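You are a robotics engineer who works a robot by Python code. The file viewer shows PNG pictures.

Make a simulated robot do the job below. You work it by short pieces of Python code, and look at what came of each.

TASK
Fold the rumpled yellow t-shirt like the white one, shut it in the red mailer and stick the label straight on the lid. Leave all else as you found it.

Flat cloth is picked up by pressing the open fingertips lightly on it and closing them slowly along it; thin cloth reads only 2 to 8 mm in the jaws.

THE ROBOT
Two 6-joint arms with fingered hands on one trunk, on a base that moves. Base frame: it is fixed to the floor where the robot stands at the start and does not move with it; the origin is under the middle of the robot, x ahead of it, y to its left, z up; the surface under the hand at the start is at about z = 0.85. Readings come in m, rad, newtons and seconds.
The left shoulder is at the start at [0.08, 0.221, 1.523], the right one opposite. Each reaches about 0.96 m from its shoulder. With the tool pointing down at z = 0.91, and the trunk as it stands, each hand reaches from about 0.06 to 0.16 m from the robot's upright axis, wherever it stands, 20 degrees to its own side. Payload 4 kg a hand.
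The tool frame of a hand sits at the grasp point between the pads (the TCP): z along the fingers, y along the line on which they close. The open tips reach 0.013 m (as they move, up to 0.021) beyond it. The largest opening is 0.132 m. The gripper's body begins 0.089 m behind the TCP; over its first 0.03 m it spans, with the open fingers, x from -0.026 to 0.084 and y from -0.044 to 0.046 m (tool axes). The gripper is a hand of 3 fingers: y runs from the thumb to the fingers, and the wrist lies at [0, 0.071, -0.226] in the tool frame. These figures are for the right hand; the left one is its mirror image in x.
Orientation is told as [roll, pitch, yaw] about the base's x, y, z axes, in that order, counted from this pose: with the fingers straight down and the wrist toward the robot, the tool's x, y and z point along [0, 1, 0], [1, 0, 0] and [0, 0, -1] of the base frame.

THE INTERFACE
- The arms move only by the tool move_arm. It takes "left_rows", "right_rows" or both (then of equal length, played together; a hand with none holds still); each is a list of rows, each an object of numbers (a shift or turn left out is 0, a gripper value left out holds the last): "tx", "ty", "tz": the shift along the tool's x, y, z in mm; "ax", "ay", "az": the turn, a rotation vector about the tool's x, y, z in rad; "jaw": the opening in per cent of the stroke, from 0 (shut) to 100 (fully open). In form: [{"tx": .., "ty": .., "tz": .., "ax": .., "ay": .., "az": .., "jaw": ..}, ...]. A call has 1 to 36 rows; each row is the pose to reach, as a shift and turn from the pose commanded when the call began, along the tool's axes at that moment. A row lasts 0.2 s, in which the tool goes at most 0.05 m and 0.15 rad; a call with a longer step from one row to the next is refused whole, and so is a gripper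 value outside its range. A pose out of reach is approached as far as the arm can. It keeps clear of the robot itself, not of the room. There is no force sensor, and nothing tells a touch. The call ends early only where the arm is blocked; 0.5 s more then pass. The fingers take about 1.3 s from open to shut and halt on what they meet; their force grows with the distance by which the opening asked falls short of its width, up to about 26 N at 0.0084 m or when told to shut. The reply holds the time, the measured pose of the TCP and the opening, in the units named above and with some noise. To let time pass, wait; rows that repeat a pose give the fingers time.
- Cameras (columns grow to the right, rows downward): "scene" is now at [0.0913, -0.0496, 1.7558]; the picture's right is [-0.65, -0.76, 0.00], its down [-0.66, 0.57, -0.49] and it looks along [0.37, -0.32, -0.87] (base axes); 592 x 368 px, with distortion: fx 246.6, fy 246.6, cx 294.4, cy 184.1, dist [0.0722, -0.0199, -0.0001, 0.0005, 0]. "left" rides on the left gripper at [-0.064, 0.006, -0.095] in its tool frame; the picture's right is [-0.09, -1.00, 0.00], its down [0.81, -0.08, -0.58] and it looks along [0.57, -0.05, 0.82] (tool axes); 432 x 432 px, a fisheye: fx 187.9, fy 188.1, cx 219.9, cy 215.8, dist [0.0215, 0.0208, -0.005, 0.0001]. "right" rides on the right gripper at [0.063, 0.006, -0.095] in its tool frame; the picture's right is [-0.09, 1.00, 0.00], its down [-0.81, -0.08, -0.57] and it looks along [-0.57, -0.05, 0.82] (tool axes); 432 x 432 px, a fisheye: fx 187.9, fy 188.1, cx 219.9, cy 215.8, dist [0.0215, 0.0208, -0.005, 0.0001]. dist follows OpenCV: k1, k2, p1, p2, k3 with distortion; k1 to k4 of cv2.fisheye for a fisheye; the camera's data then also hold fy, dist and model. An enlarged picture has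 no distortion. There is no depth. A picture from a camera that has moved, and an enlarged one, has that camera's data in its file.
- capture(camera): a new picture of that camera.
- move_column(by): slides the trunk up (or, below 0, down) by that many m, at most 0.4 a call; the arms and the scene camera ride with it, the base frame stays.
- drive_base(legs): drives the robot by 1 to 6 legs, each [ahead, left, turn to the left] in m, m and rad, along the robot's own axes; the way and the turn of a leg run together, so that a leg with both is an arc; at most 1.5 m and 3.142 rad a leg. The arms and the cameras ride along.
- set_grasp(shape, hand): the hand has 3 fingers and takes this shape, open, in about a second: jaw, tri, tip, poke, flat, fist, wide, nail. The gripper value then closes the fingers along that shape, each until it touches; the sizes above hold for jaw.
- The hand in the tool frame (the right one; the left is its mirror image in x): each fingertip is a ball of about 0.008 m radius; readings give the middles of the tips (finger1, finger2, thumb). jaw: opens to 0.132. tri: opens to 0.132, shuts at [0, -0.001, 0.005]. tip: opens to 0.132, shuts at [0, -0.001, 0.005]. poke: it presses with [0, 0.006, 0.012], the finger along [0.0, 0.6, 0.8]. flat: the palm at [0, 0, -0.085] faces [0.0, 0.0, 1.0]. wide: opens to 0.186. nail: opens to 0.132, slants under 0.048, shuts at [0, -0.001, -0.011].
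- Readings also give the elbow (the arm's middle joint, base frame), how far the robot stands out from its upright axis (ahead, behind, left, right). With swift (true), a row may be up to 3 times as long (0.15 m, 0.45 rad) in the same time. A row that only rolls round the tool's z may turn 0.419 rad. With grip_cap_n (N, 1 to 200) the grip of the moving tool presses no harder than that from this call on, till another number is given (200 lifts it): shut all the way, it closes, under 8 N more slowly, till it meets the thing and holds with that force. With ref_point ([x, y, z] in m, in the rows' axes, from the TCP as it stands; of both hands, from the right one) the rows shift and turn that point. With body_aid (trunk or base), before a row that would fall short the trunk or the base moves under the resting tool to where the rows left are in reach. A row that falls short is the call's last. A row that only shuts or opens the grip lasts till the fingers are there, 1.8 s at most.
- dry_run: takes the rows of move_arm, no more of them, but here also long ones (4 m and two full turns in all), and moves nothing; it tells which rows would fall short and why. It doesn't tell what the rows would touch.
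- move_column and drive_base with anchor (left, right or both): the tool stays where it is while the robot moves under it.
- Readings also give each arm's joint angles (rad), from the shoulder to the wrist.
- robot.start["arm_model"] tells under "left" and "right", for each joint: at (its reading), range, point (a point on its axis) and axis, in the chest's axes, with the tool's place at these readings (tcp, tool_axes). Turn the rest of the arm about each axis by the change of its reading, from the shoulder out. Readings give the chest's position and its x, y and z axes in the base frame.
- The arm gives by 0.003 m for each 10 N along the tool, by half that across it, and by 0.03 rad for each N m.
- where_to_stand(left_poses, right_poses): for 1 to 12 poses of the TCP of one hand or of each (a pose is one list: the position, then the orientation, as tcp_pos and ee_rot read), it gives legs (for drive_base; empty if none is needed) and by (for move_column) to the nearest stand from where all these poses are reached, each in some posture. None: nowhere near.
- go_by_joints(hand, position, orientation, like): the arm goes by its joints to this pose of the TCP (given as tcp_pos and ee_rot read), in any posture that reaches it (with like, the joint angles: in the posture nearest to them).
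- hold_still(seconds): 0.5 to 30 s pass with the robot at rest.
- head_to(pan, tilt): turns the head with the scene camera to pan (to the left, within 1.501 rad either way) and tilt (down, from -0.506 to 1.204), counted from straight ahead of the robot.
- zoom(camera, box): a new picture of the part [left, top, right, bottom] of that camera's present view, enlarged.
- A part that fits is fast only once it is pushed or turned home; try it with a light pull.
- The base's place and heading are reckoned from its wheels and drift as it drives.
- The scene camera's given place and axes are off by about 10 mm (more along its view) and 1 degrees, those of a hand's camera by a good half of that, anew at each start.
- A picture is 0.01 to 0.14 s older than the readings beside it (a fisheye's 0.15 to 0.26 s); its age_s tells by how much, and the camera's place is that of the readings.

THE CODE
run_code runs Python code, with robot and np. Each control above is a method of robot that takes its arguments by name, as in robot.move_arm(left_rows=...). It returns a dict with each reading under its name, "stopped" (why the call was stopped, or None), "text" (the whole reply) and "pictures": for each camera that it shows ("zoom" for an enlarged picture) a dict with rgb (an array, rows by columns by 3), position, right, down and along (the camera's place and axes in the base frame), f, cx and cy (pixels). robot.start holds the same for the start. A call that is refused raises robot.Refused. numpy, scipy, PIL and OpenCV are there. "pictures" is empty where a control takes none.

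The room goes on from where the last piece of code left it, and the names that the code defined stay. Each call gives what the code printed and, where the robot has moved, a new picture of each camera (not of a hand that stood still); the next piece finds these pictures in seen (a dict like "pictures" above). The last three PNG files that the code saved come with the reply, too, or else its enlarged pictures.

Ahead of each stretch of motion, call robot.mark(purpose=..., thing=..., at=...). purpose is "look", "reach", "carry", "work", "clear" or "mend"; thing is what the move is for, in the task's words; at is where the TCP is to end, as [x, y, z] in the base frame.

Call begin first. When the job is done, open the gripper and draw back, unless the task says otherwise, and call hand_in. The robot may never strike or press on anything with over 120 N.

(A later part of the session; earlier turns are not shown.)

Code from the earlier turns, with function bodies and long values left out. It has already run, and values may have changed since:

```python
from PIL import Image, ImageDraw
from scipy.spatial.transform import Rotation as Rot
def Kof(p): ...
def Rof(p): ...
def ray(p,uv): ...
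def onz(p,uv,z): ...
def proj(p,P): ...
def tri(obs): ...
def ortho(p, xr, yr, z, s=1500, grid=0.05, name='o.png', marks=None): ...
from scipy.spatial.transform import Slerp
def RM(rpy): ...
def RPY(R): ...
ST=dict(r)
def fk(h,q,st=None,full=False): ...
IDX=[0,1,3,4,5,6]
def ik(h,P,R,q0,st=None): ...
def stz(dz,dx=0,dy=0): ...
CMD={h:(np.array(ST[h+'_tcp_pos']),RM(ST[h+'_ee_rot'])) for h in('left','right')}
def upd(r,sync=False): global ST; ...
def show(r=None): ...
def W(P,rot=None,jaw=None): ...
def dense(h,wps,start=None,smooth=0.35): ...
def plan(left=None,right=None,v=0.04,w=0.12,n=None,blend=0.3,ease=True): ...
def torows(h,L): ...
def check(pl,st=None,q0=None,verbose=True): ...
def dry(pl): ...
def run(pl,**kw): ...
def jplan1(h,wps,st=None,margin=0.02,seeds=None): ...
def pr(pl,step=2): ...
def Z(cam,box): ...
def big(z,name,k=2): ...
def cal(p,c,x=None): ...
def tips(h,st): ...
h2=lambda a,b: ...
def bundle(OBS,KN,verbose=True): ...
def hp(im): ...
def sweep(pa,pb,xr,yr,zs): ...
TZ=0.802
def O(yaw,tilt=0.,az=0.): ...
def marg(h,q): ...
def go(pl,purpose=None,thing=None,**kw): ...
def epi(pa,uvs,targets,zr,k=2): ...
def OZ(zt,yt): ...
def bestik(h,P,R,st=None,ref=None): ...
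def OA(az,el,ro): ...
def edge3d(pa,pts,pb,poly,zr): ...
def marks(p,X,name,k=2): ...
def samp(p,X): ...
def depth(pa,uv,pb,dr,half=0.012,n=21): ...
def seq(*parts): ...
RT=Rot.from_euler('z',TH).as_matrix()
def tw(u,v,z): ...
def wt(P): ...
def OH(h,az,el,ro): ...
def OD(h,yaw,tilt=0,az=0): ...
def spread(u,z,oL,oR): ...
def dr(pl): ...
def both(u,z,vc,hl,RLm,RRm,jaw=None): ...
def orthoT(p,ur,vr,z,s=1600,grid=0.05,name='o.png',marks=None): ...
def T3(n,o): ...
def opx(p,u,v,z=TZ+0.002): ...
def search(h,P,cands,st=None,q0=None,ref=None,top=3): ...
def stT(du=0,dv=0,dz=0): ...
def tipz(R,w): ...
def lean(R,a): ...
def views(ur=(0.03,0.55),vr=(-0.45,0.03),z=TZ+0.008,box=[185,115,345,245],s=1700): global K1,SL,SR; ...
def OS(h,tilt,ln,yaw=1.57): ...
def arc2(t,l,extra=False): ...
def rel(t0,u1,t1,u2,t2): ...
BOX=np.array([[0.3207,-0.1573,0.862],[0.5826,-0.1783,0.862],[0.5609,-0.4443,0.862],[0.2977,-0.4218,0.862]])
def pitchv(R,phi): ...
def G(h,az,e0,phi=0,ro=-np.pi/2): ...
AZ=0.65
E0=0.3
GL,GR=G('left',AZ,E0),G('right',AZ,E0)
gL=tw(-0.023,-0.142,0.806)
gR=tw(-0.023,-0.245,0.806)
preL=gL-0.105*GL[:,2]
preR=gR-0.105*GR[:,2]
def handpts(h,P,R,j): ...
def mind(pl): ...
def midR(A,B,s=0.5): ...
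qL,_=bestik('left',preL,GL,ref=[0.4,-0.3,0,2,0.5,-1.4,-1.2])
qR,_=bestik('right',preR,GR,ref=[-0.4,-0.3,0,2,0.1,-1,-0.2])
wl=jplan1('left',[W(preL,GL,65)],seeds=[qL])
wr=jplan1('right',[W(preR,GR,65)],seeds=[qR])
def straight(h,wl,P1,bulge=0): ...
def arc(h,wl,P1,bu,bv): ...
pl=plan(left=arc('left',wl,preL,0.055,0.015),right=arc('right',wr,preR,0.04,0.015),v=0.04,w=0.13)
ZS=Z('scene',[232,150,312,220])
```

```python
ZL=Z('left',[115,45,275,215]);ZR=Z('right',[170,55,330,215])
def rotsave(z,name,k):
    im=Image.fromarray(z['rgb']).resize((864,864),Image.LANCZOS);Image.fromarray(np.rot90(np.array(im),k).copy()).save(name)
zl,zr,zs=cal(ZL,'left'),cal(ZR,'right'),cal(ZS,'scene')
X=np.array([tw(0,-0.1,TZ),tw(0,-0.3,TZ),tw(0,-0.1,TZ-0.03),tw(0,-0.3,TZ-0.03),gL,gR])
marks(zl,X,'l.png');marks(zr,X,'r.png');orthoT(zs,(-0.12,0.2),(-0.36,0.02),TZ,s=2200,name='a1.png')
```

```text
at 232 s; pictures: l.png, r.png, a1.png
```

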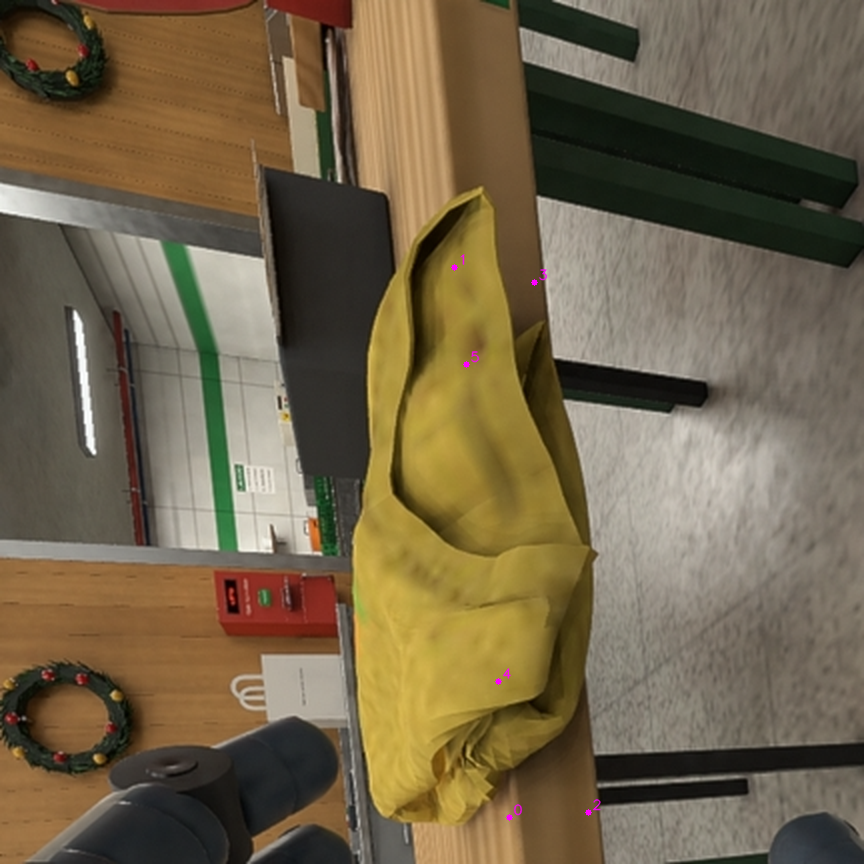

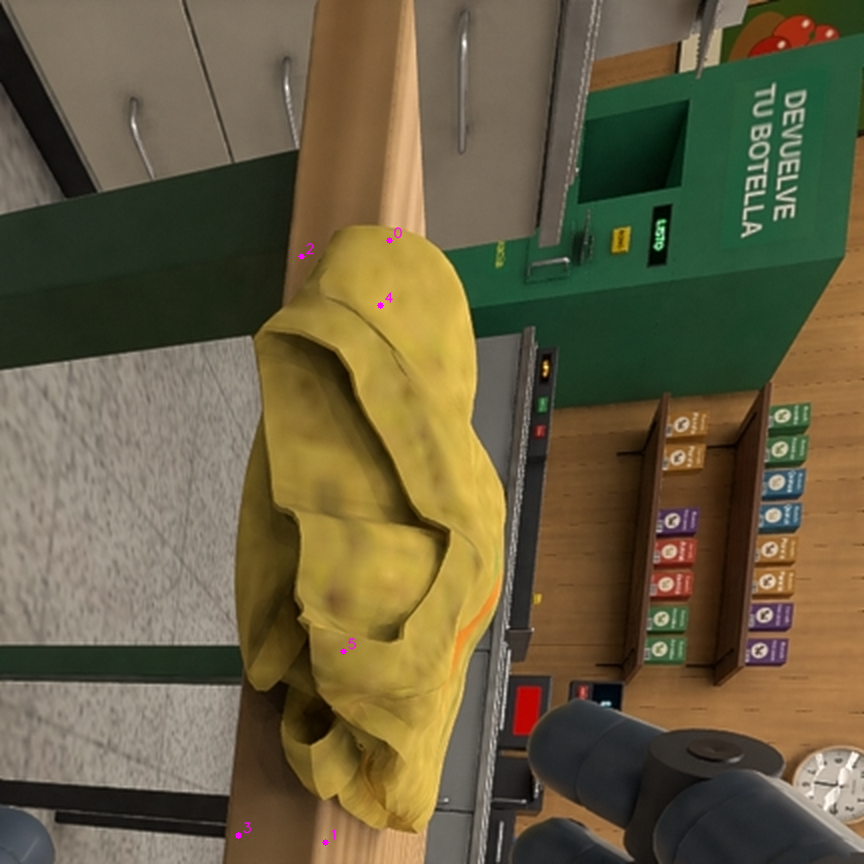

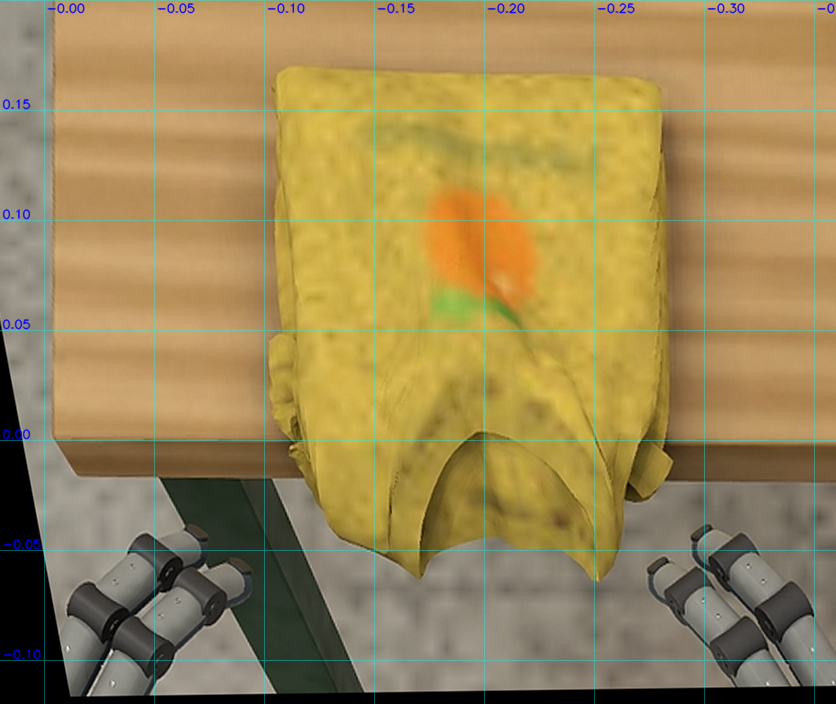

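```python
T3('hem corner',[(zl,h2(543,322)),(zr,h2(258,690))]);T3('Lneck',[(zl,h2(597,553)),(zr,h2(256,335)),(zs,h2(481,610))]);T3('Rneck',[(zl,h2(484,187)),(zs,h2(712,614))])
T3('front neckline',[(zl,h2(393,494)),(zr,h2(447,531)),(zs,h2(574,446))])
# hem lower edge: assume u=-0.028
def onu(p,uv,u):
    o,d=ray(p,uv) if isinstance(ray(p,uv),tuple) else (np.array(p['position']),ray(p,uv))
    o=wt(o);d=np.ravel(d)@RT;return o+d*(u-o[0])/d[0]
for uv in((592,600),(588,660),(570,722),(520,765),(570,430)): print('L',uv,onu(zl,h2(*uv),-0.028).round(3))
for uv in((238,560),(245,470),(290,700),(285,750),(325,797)): print('R',uv,onu(zr,h2(*uv),-0.028).round(3))
print(GL.T@[0,0,1],(GL.T@RT[:,0]).round(3))
```

```text
hem corner [-0.0281 -0.2583  0.7815] [0.001 0.001]
Lneck [-0.0517 -0.169   0.7794] [0.0008 0.0011 0.0016]
Rneck [-0.0671 -0.253   0.8072] [0.0009 0.0009]
front neckline [-0.0141 -0.2048  0.832 ] [0.0011 0.0013 0.0017]
L (592, 600) [-0.028 -0.167  0.773]
L (588, 660) [-0.028 -0.147  0.777]
L (570, 722) [-0.028 -0.127  0.785]
L (520, 765) [-0.028 -0.114  0.803]
L (570, 430) [-0.028 -0.224  0.775]
R (238, 560) [-0.028 -0.219  0.772]
R (245, 470) [-0.028 -0.192  0.771]
R (290, 700) [-0.028 -0.261  0.793]
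R (285, 750) [-0.028 -0.276  0.793]
R (325, 797) [-0.028 -0.289  0.806]
[-0.      0.9553 -0.2955] [0.605 0.235 0.761]
at 232 s; pictures: none, as the robot has not moved
```

```python
print(ST['left_fingertips'])
gL=tw(-0.012,-0.143,0.808);gR=tw(-0.012,-0.245,0.808)
mL=gL-0.05*GL[:,2];mR=gR-0.05*GR[:,2];mL[2]=mR[2]=0.808
pl=plan(left=[W(mL,GL,68),W(gL,GL,68)],right=[W(mR,GR,68),W(gR,GR,68)],v=[0.025,0.016])
print(min(mind(pl)))
r=go(pl,'reach','folded yellow t-shirt')
big(robot.capture(camera='left')['pictures']['left'],'l.png');big(robot.capture(camera='right')['pictures']['right'],'r.png')
ZS=Z('scene',[232,150,312,220]);big(ZS,'s0.png')
```

```text
[[-0.0123, 0.0503, 0.0041], [0.0125, 0.0499, 0.0042], [-0.0002, -0.0508, 0.0033]]
0.055
left rows 8 max err 0.0000 at 6 qmin [ 0.18 -0.27  0.    1.59  0.46 -1.27 -1.22] qmax [ 0.46 -0.1   0.    1.76  0.53 -1.13 -0.97]
right rows 8 max err 0.0000 at 7 qmin [-0.47 -0.3   0.    1.51  0.12 -0.93 -0.27] qmax [-0.42 -0.02  0.    1.78  0.15 -0.92 -0.21]
t 233.8 stopped None base [-0.2511, 0.3608, -0.065] chest z 1.3849
  left [0.3213, 0.4862, 0.8101] [-0.008, -1.273, -0.719] w 0.0903 q [0.185, -0.12, 0.0, 1.616, 0.466, -1.134, -0.967]
  right [0.3128, 0.386, 0.8079] [-0.012, -1.271, 0.583] w 0.0886 q [-0.475, -0.037, 0.0, 1.529, 0.11, -0.925, -0.208]
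at 234 s; pictures: scene, right, left, l.png, r.png, s0.png
```

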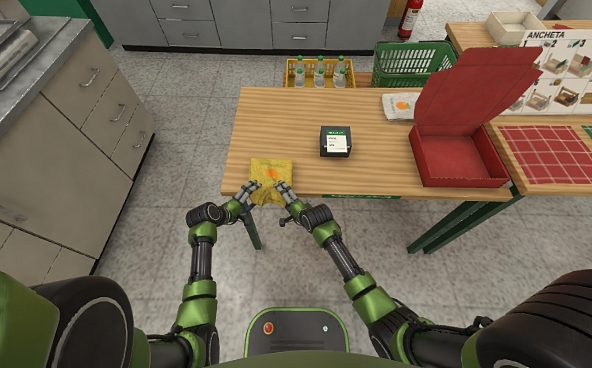

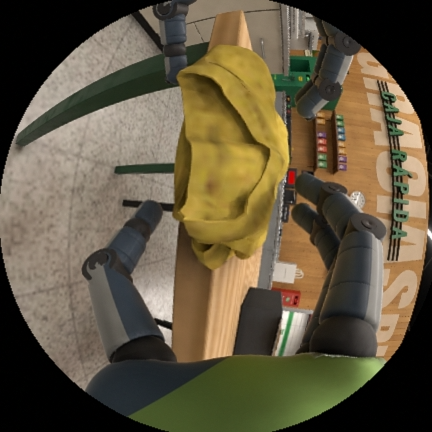

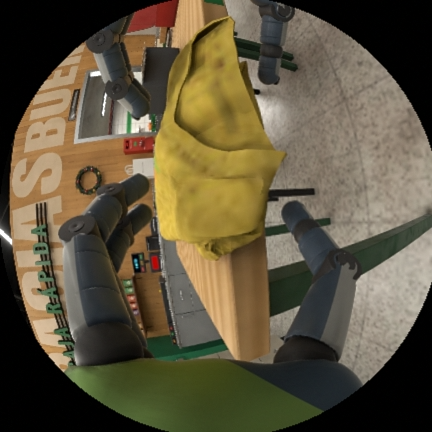

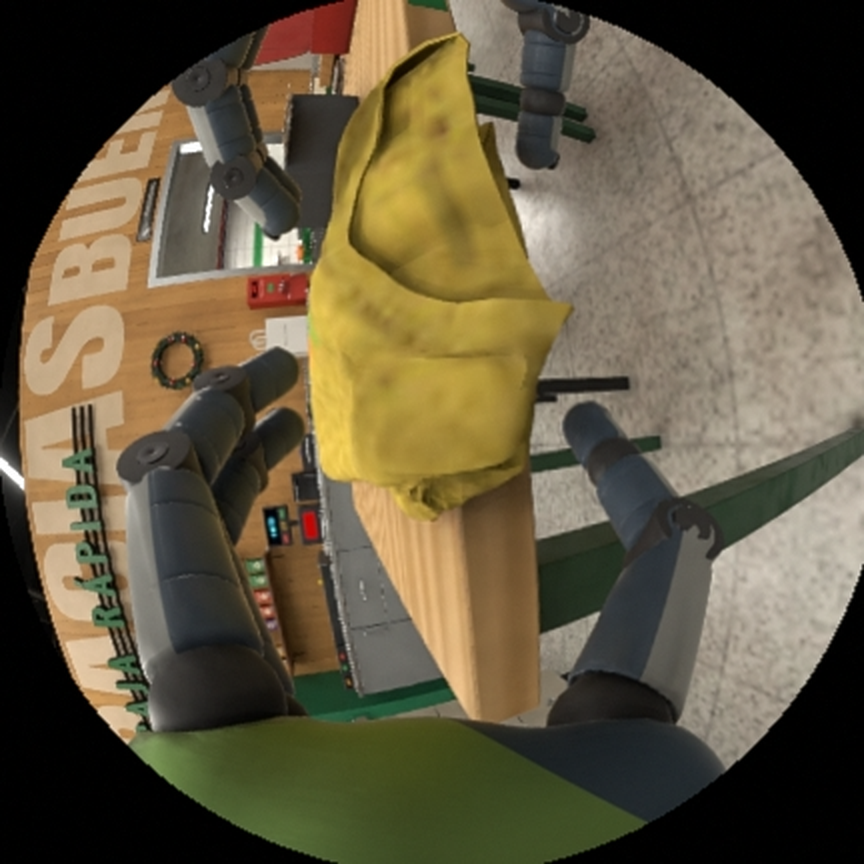

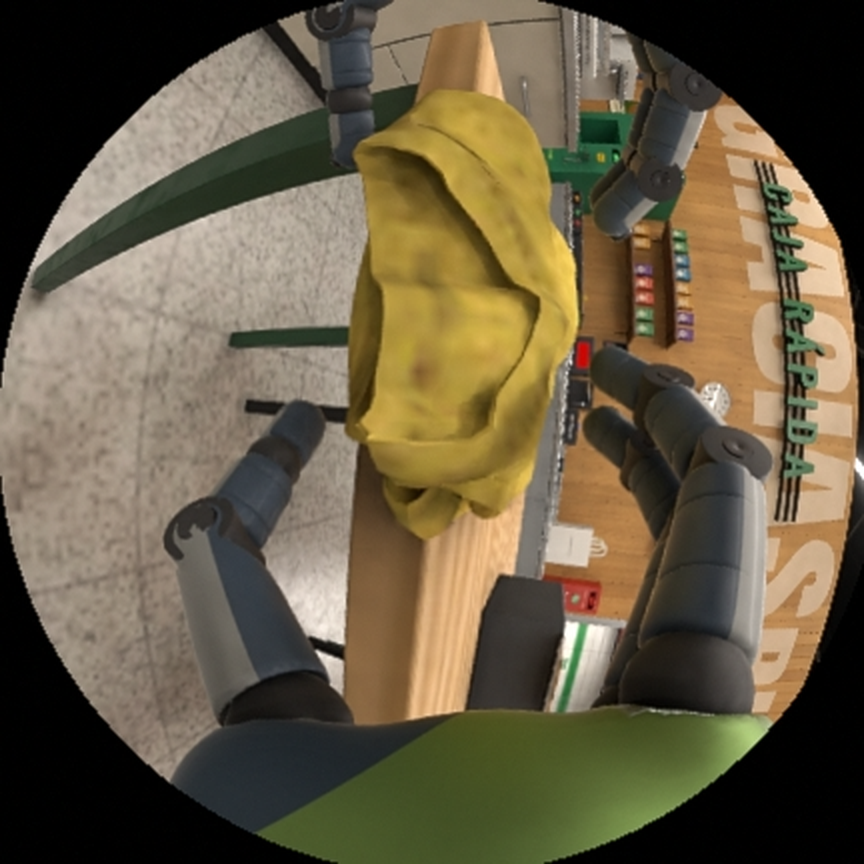

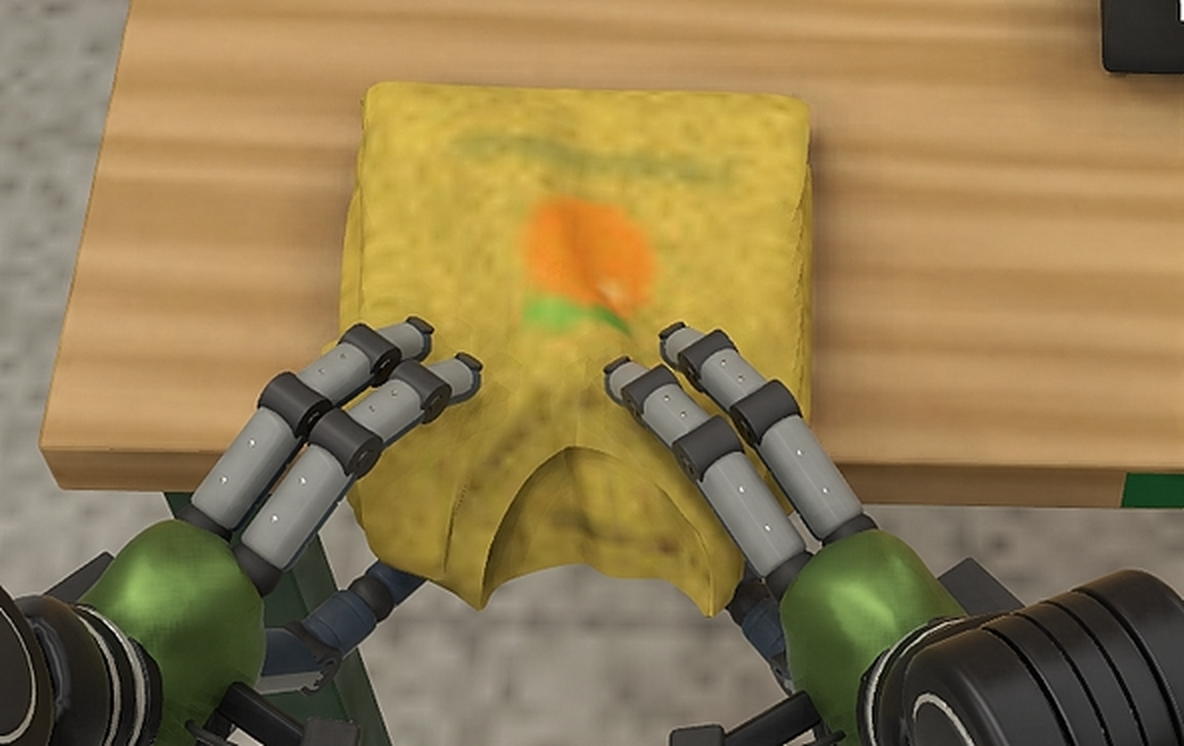

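```python
pl=seq(dict(left=[W(tw(-0.003,-0.143,0.807))],right=[W(tw(-0.003,-0.245,0.808))],n=2),
       dict(left=[W(tw(-0.013,-0.143,0.820),None,0)],right=[W(tw(-0.013,-0.245,0.821),None,0)],n=10,ease=False))
r=go(pl,'reach','folded yellow t-shirt',grip_cap_n=14)
big(robot.capture(camera='left')['pictures']['left'],'l.png');big(robot.capture(camera='right')['pictures']['right'],'r.png')
ZS=Z('scene',[232,150,312,220]);big(ZS,'s0.png')
```

```text
left rows 12 max err 0.0000 at 10 qmin [ 0.18 -0.11  0.    1.56  0.46 -1.16 -0.96] qmax [ 0.18 -0.08  0.    1.64  0.46 -1.12 -0.95]
right rows 12 max err 0.0000 at 1 qmin [-0.47 -0.03  0.    1.48  0.11 -0.96 -0.23] qmax [-0.46 -0.    0.    1.56  0.13 -0.92 -0.21]
t 236.8 stopped None base [-0.2511, 0.3608, -0.065] chest z 1.3849
  left [0.3192, 0.4874, 0.8204] [-0.007, -1.274, -0.721] w 0.0136 q [0.188, -0.124, 0.0, 1.651, 0.463, -1.164, -0.955]
  right [0.3111, 0.386, 0.8211] [-0.011, -1.27, 0.583] w 0.0175 q [-0.475, -0.047, 0.0, 1.578, 0.106, -0.965, -0.202]
at 237 s; pictures: scene, right, left, l.png, r.png, s0.png
```

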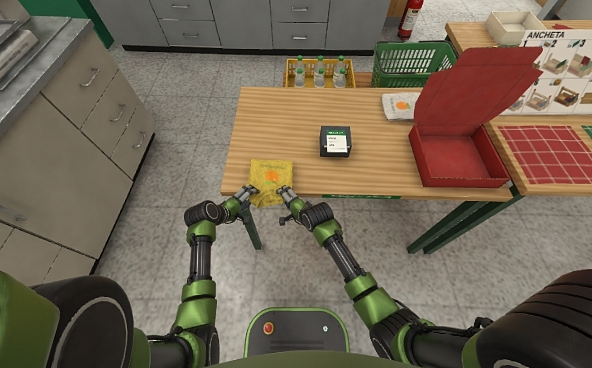

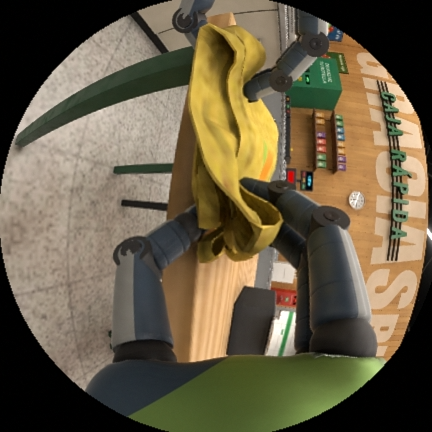

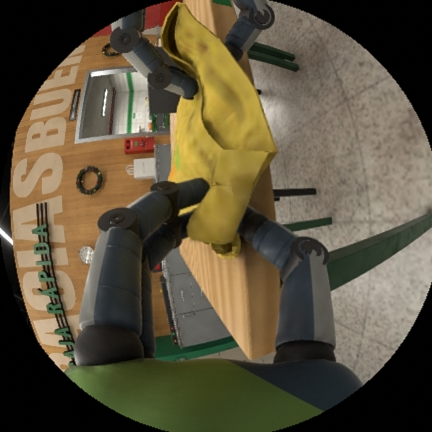

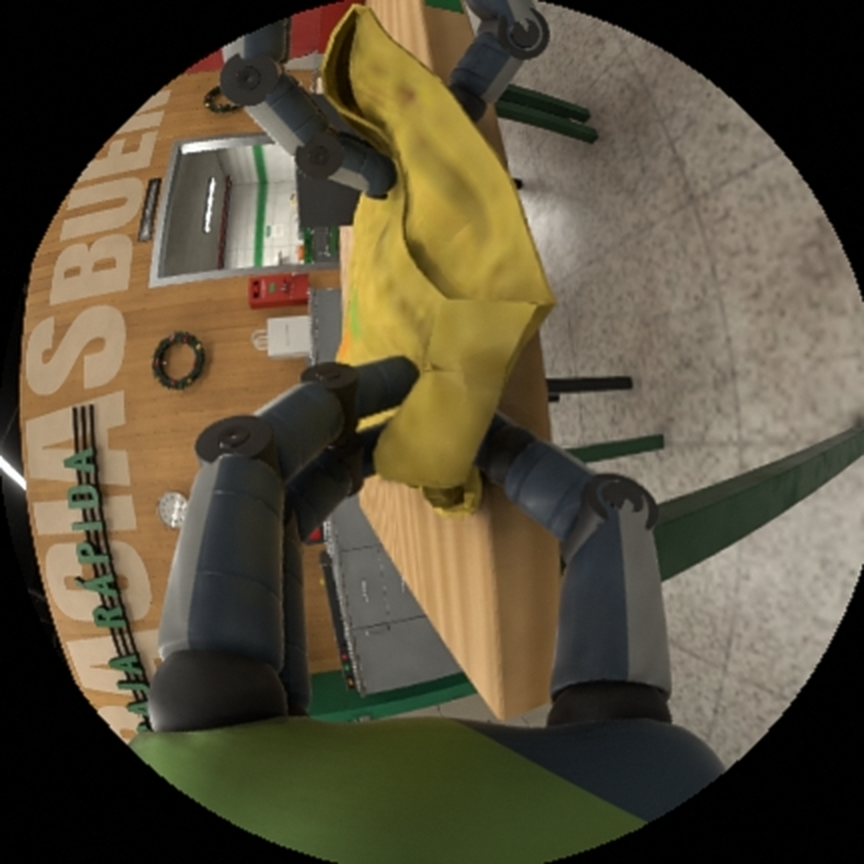

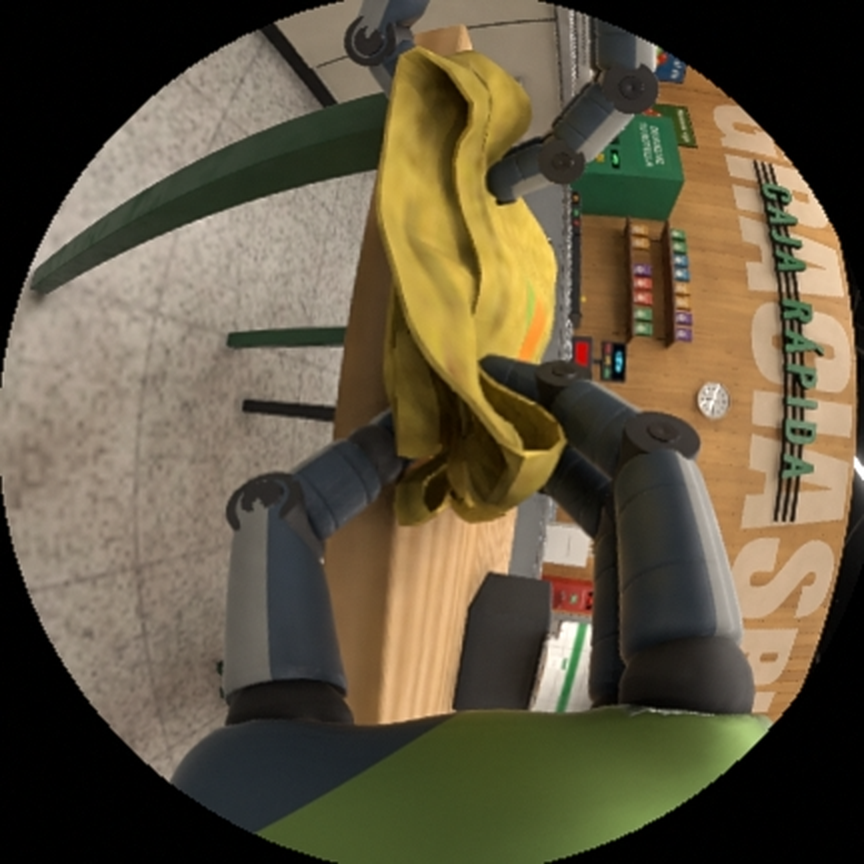

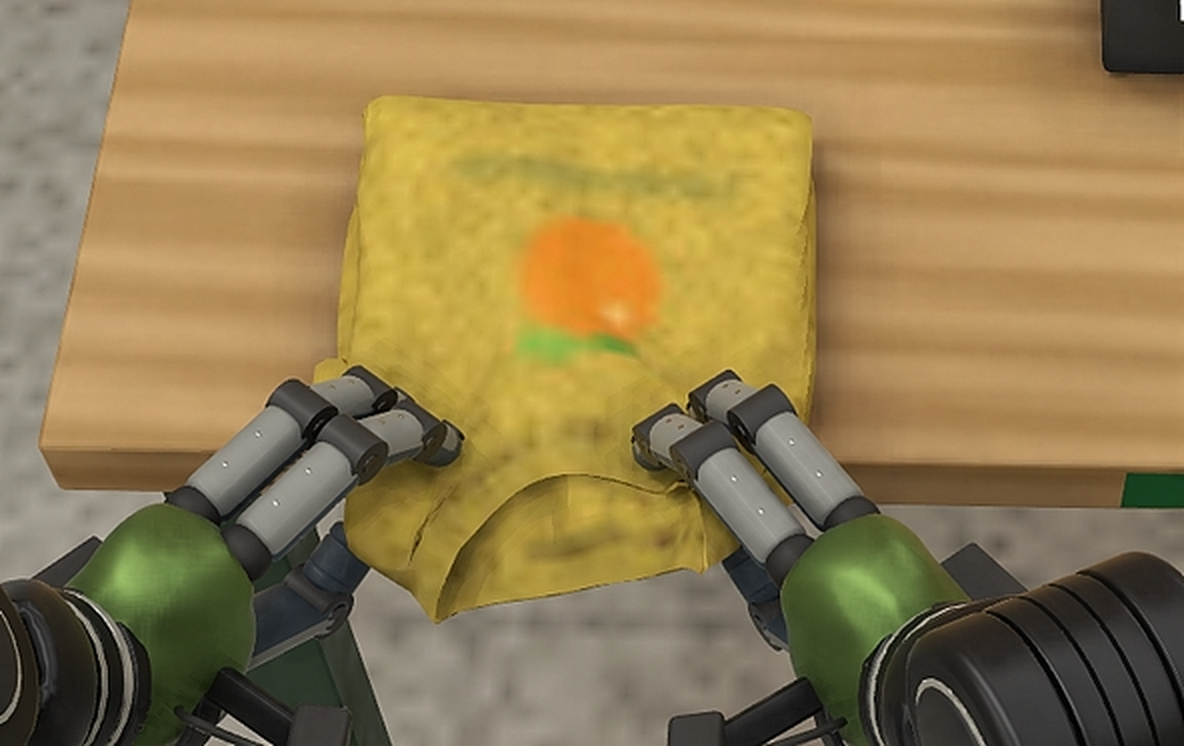

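```python
def two(u,z,vc,phi=0,hl=0.051,jaw=None): return W(tw(u,vc+hl,z),G('left',AZ,E0,phi),jaw),W(tw(u,vc-hl,z),G('right',AZ,E0,phi),jaw)
ws=[two(0.005,0.90,-0.194,0.12),two(0.035,0.99,-0.194,0.12),two(0.04,1.085,-0.194,0.0)]
pl=plan(left=[w[0] for w in ws],right=[w[1] for w in ws],v=0.022)
r=go(pl,'carry','folded yellow t-shirt')
big(robot.capture(camera='left')['pictures']['left'],'l.png');big(robot.capture(camera='right')['pictures']['right'],'r.png')
big(robot.capture(camera='scene')['pictures']['scene'],'s0.png')
```

```text
left rows 15 max err 0.0000 at 11 qmin [ 0.15 -0.11  0.    1.65  0.39 -1.85 -0.94] qmax [ 0.18  0.18  0.    2.11  0.45 -1.18 -0.61]
right rows 15 max err 0.0000 at 9 qmin [-0.47 -0.03  0.    1.57  0.12 -1.7  -0.21] qmax [-0.4   0.24  0.    2.02  0.17 -0.98 -0.18]
t 240.6 stopped None base [-0.2511, 0.3608, -0.065] chest z 1.3847
  left [0.3732, 0.4828, 1.0852] [0.002, -1.269, -0.732] w 0.0131 q [0.155, 0.173, 0.0, 2.129, 0.424, -1.857, -0.604]
  right [0.3656, 0.3809, 1.0848] [0.015, -1.271, 0.56] w 0.012 q [-0.412, 0.23, 0.0, 2.044, 0.127, -1.709, -0.173]
at 241 s; pictures: scene, right, left, l.png, r.png, s0.png
```

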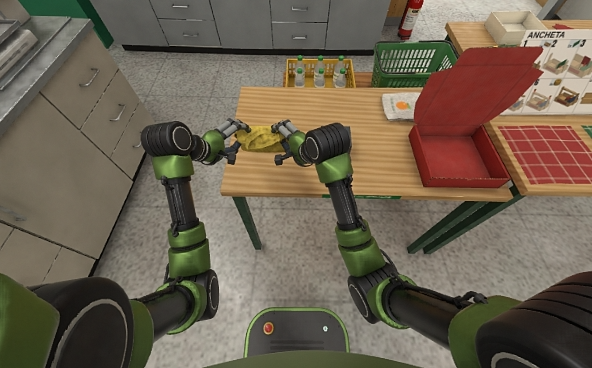

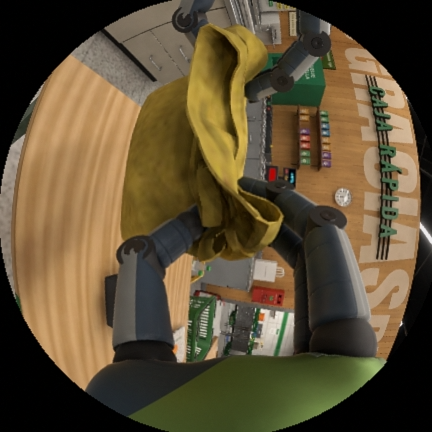

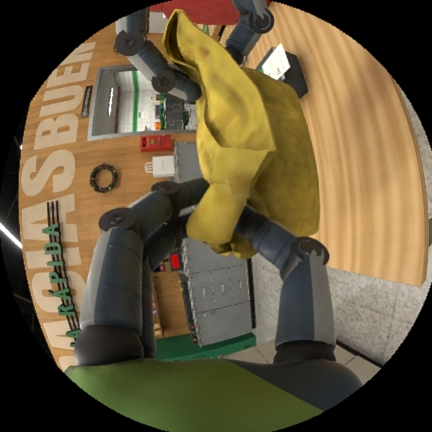

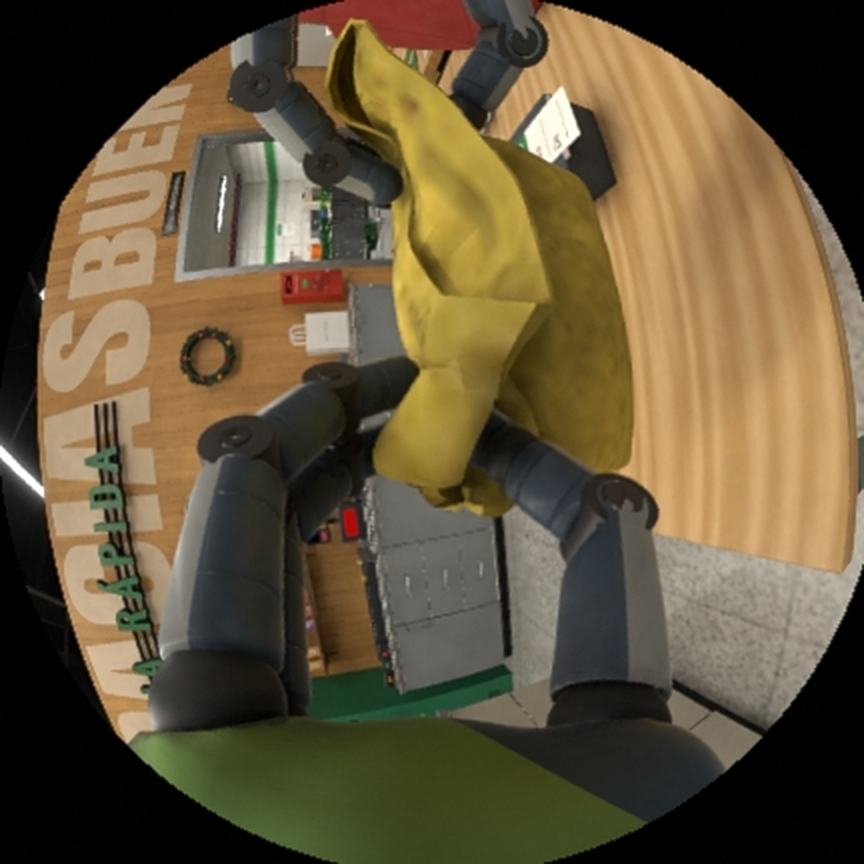

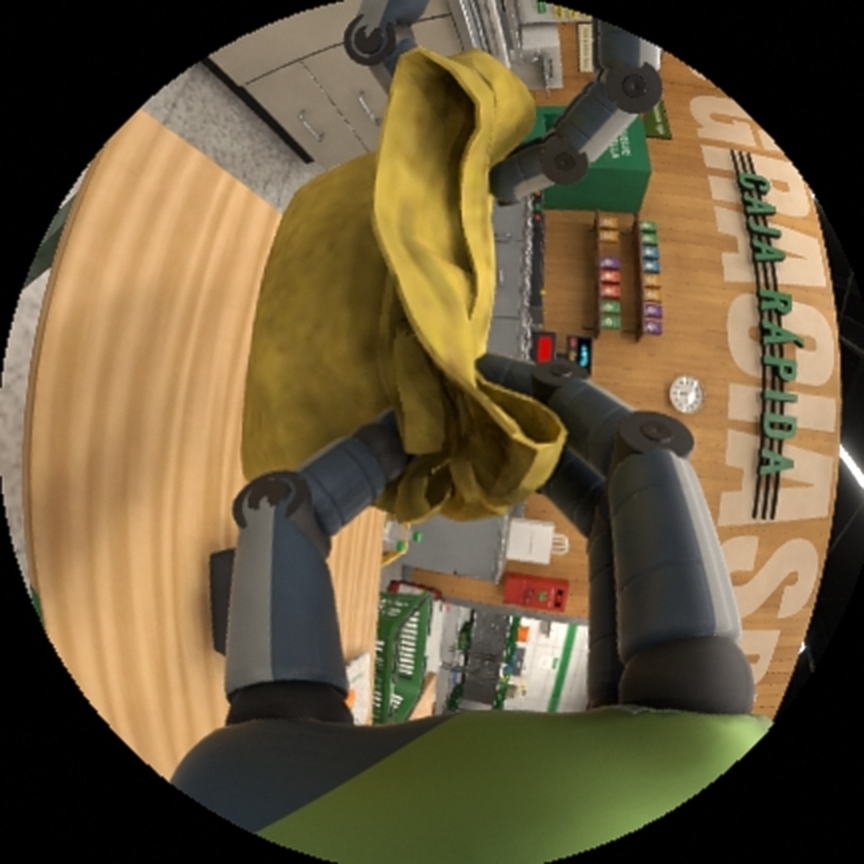

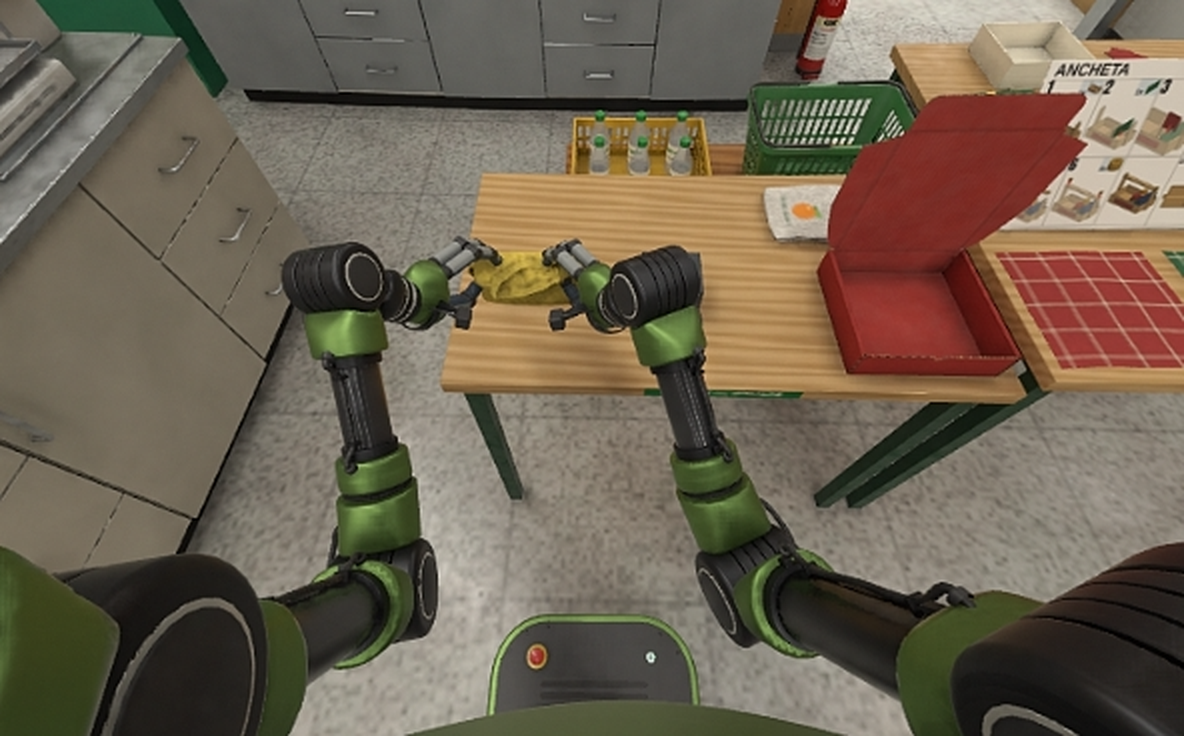

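```python
SL=cal(robot.capture(camera='left')['pictures']['left'],'left');SR=cal(robot.capture(camera='right')['pictures']['right'],'right')
T3('botL',[(SL,h2(624,466)),(SR,h2(295,195))]);T3('botR',[(SL,h2(582,182)),(SR,h2(249,477))])
c=wt(ST['chest position']);print(c)
for ub in(-0.49,-0.45):
  st=stT(ub-c[0],-0.90-c[1],0)
  for (u,z,phi) in((0.22,1.03,0.15),(0.2,0.96,0.35),(0.12,0.845,0.7),(0.06,0.92,0.7)):
    a,b=two(u,z,-0.918,phi);o=[]
    for h,w in(('left',a),('right',b)):
        q,e=ik(h,w[0],w[1],ST[h+'_joint angles'],st);o.append('%.3f %s'%(e,q[IDX].round(2)))
    print(ub,u,z,phi,*o)
ZB=Z('scene',[395,35,555,200]);big(ZB,'s0.png')
```

```text
botL [ 0.0815 -0.111   0.9613] [0.0038 0.0038]
botR [ 0.0743 -0.2839  0.9659] [0.0011 0.0011]
[-0.569  -0.3125  1.3847]
-0.49 0.22 1.03 0.15 0.000 [-0.15  0.43  1.63  0.29 -1.69 -0.39] 0.000 [-0.05  0.4   1.67  0.32 -1.72 -0.46]
-0.49 0.2 0.96 0.35 0.000 [-0.15  0.42  1.5   0.32 -1.74 -0.37] 0.000 [-0.05  0.4   1.53  0.33 -1.77 -0.43]
-0.49 0.12 0.845 0.7 0.000 [-0.15  0.36  1.33  0.38 -1.84 -0.32] 0.000 [-0.05  0.33  1.37  0.37 -1.88 -0.39]
-0.49 0.06 0.92 0.7 0.014 [-0.17  0.19  1.75  0.43 -2.01 -0.19] 0.021 [-0.06  0.14  1.8   0.42 -2.01 -0.28]
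-0.45 0.22 1.03 0.15 0.000 [-0.17  0.33  1.78  0.28 -1.74 -0.37] 0.000 [-0.06  0.3   1.82  0.32 -1.77 -0.43]
-0.45 0.2 0.96 0.35 0.000 [-0.16  0.32  1.65  0.32 -1.79 -0.34] 0.000 [-0.06  0.29  1.69  0.34 -1.82 -0.41]
-0.45 0.12 0.845 0.7 0.000 [-0.17  0.24  1.49  0.38 -1.88 -0.29] 0.000 [-0.06  0.22  1.52  0.37 -1.92 -0.36]
-0.45 0.06 0.92 0.7 0.017 [-0.19  0.07  1.89  0.43 -2.01 -0.16] 0.024 [-0.07  0.03  1.93  0.43 -2.01 -0.26]
at 241 s; pictures: s0.png
```

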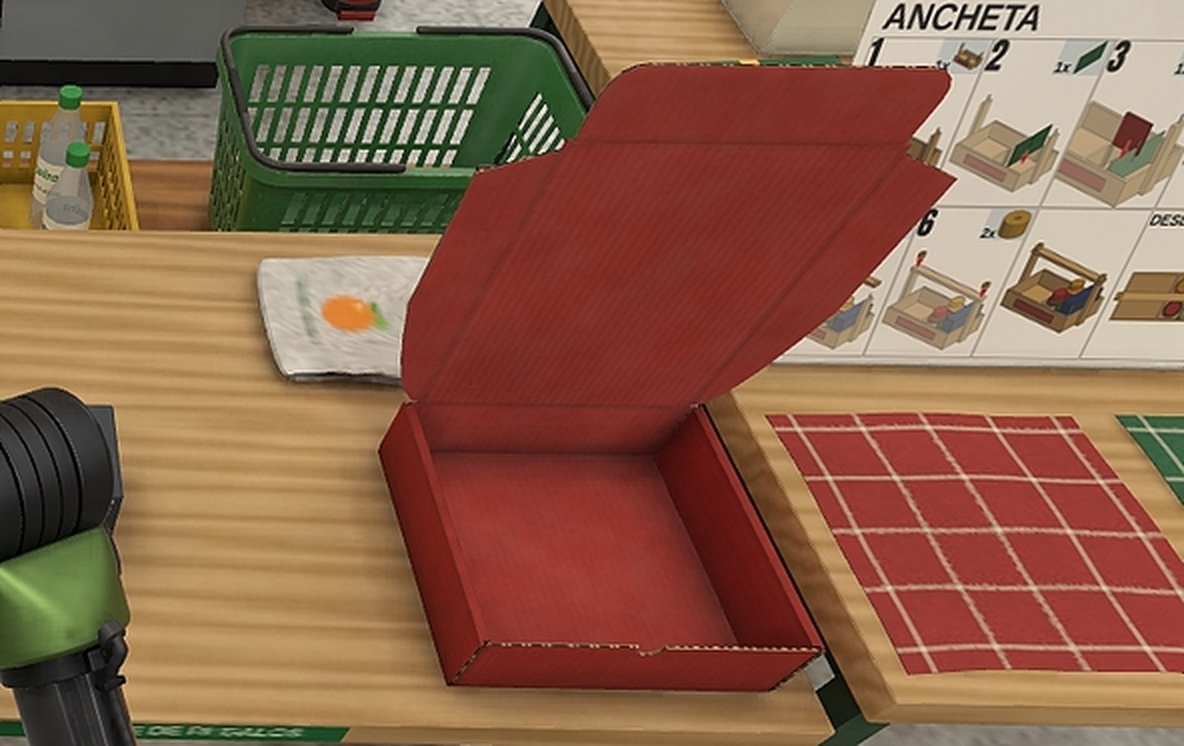

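```python
def leg_to(u,v,dturn=0):
    x,y,hd=ST['robot x, y, heading'];d=(tw(u,v,0)-np.array(ST['chest position']))[:2]
    return [float(d@[np.cos(hd),np.sin(hd)]),float(d@[-np.sin(hd),np.cos(hd)]),dturn]
lg=leg_to(-0.49,-0.90);print(lg)
robot.mark(purpose='carry',thing='folded yellow t-shirt',at=[float(x) for x in tw(0.12,-0.73,1.085)])
r=robot.drive_base(legs=[lg]);upd(r,True);show(r)
print(wt(ST['chest position']),wt(ST['left_tcp_pos']),wt(ST['right_tcp_pos']))
S1=robot.capture(camera='scene')['pictures']['scene'];marks(cal(S1,'scene'),np.r_[BOX,[tw(0,-1.09,TZ),tw(0,-0.6,TZ)]],'s0.png')
```

```text
[0.07022722058281107, -0.5886448544657982, 0]
t 244.7 stopped None base [-0.2261, -0.2361, -0.078] chest z 1.3836
  left [0.4001, -0.1239, 1.0864] [-0.001, -1.272, -0.74] w 0.0131 q [0.157, 0.173, 0.0, 2.129, 0.426, -1.859, -0.604]
  right [0.3914, -0.2253, 1.0858] [0.003, -1.27, 0.558] w 0.012 q [-0.414, 0.23, 0.0, 2.046, 0.124, -1.712, -0.173]
[-0.4955 -0.907   1.3836] [ 0.1151 -0.7461  1.0864] [ 0.1145 -0.8479  1.0858]
at 245 s; pictures: scene, right, left, s0.png
```

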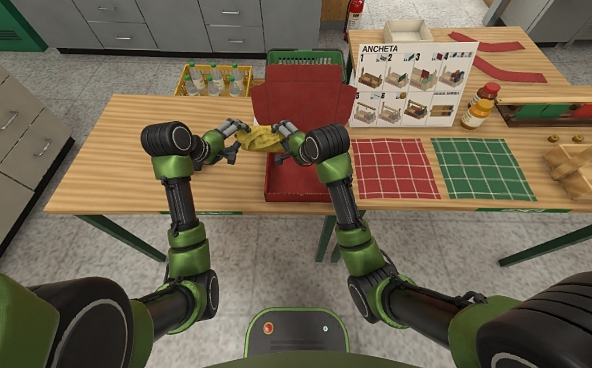

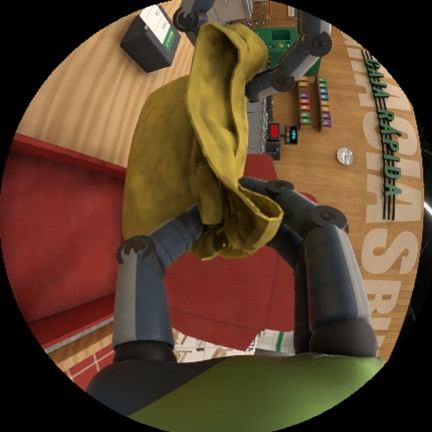

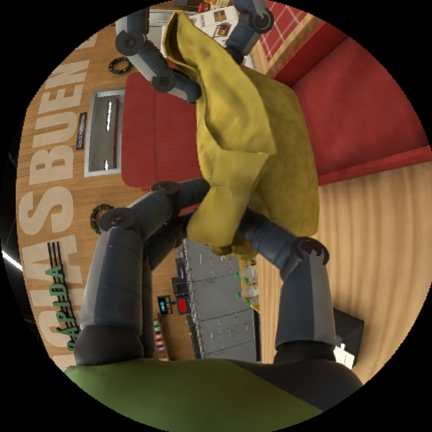

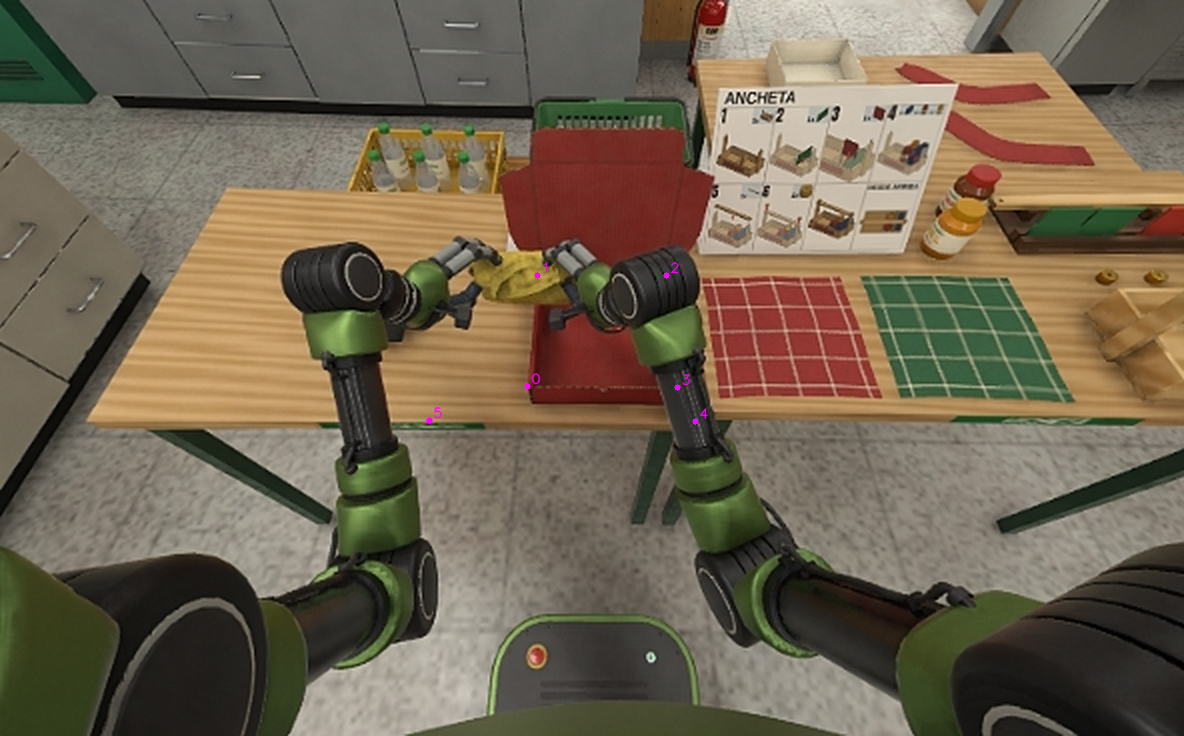

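```python
ws=[two(0.16,1.07,-0.89,0.08),two(0.195,1.01,-0.918,0.2)]
pl=plan(left=[w[0] for w in ws],right=[w[1] for w in ws],v=0.025)
r=go(pl,'carry','folded yellow t-shirt')
SL=robot.capture(camera='left')['pictures']['left'];SR=robot.capture(camera='right')['pictures']['right'];big(SL,'l.png');big(SR,'r.png')
ZS=Z('scene',[235,110,375,215]);marks(cal(ZS,'scene'),BOX,'s0.png')
```

```text
left rows 10 max err 0.0000 at 5 qmin [-0.13  0.19  0.    1.67  0.3  -1.85 -0.59] qmax [ 0.14  0.38  0.    2.11  0.41 -1.73 -0.39]
right rows 10 max err 0.0000 at 7 qmin [-0.39  0.24  0.    1.68  0.14 -1.77 -0.43] qmax [-0.08  0.37  0.    2.03  0.32 -1.71 -0.19]
t 247.5 stopped None base [-0.2261, -0.2362, -0.078] chest z 1.3829
  left [0.4694, -0.2519, 1.0096] [-0.261, -1.099, -0.49] w 0.013 q [-0.129, 0.361, 0.0, 1.698, 0.3, -1.731, -0.393]
  right [0.46, -0.3545, 1.0094] [0.27, -1.1, 0.319] w 0.012 q [-0.082, 0.354, 0.0, 1.705, 0.319, -1.742, -0.429]
at 248 s; pictures: scene, right, left, l.png, r.png, s0.png
```

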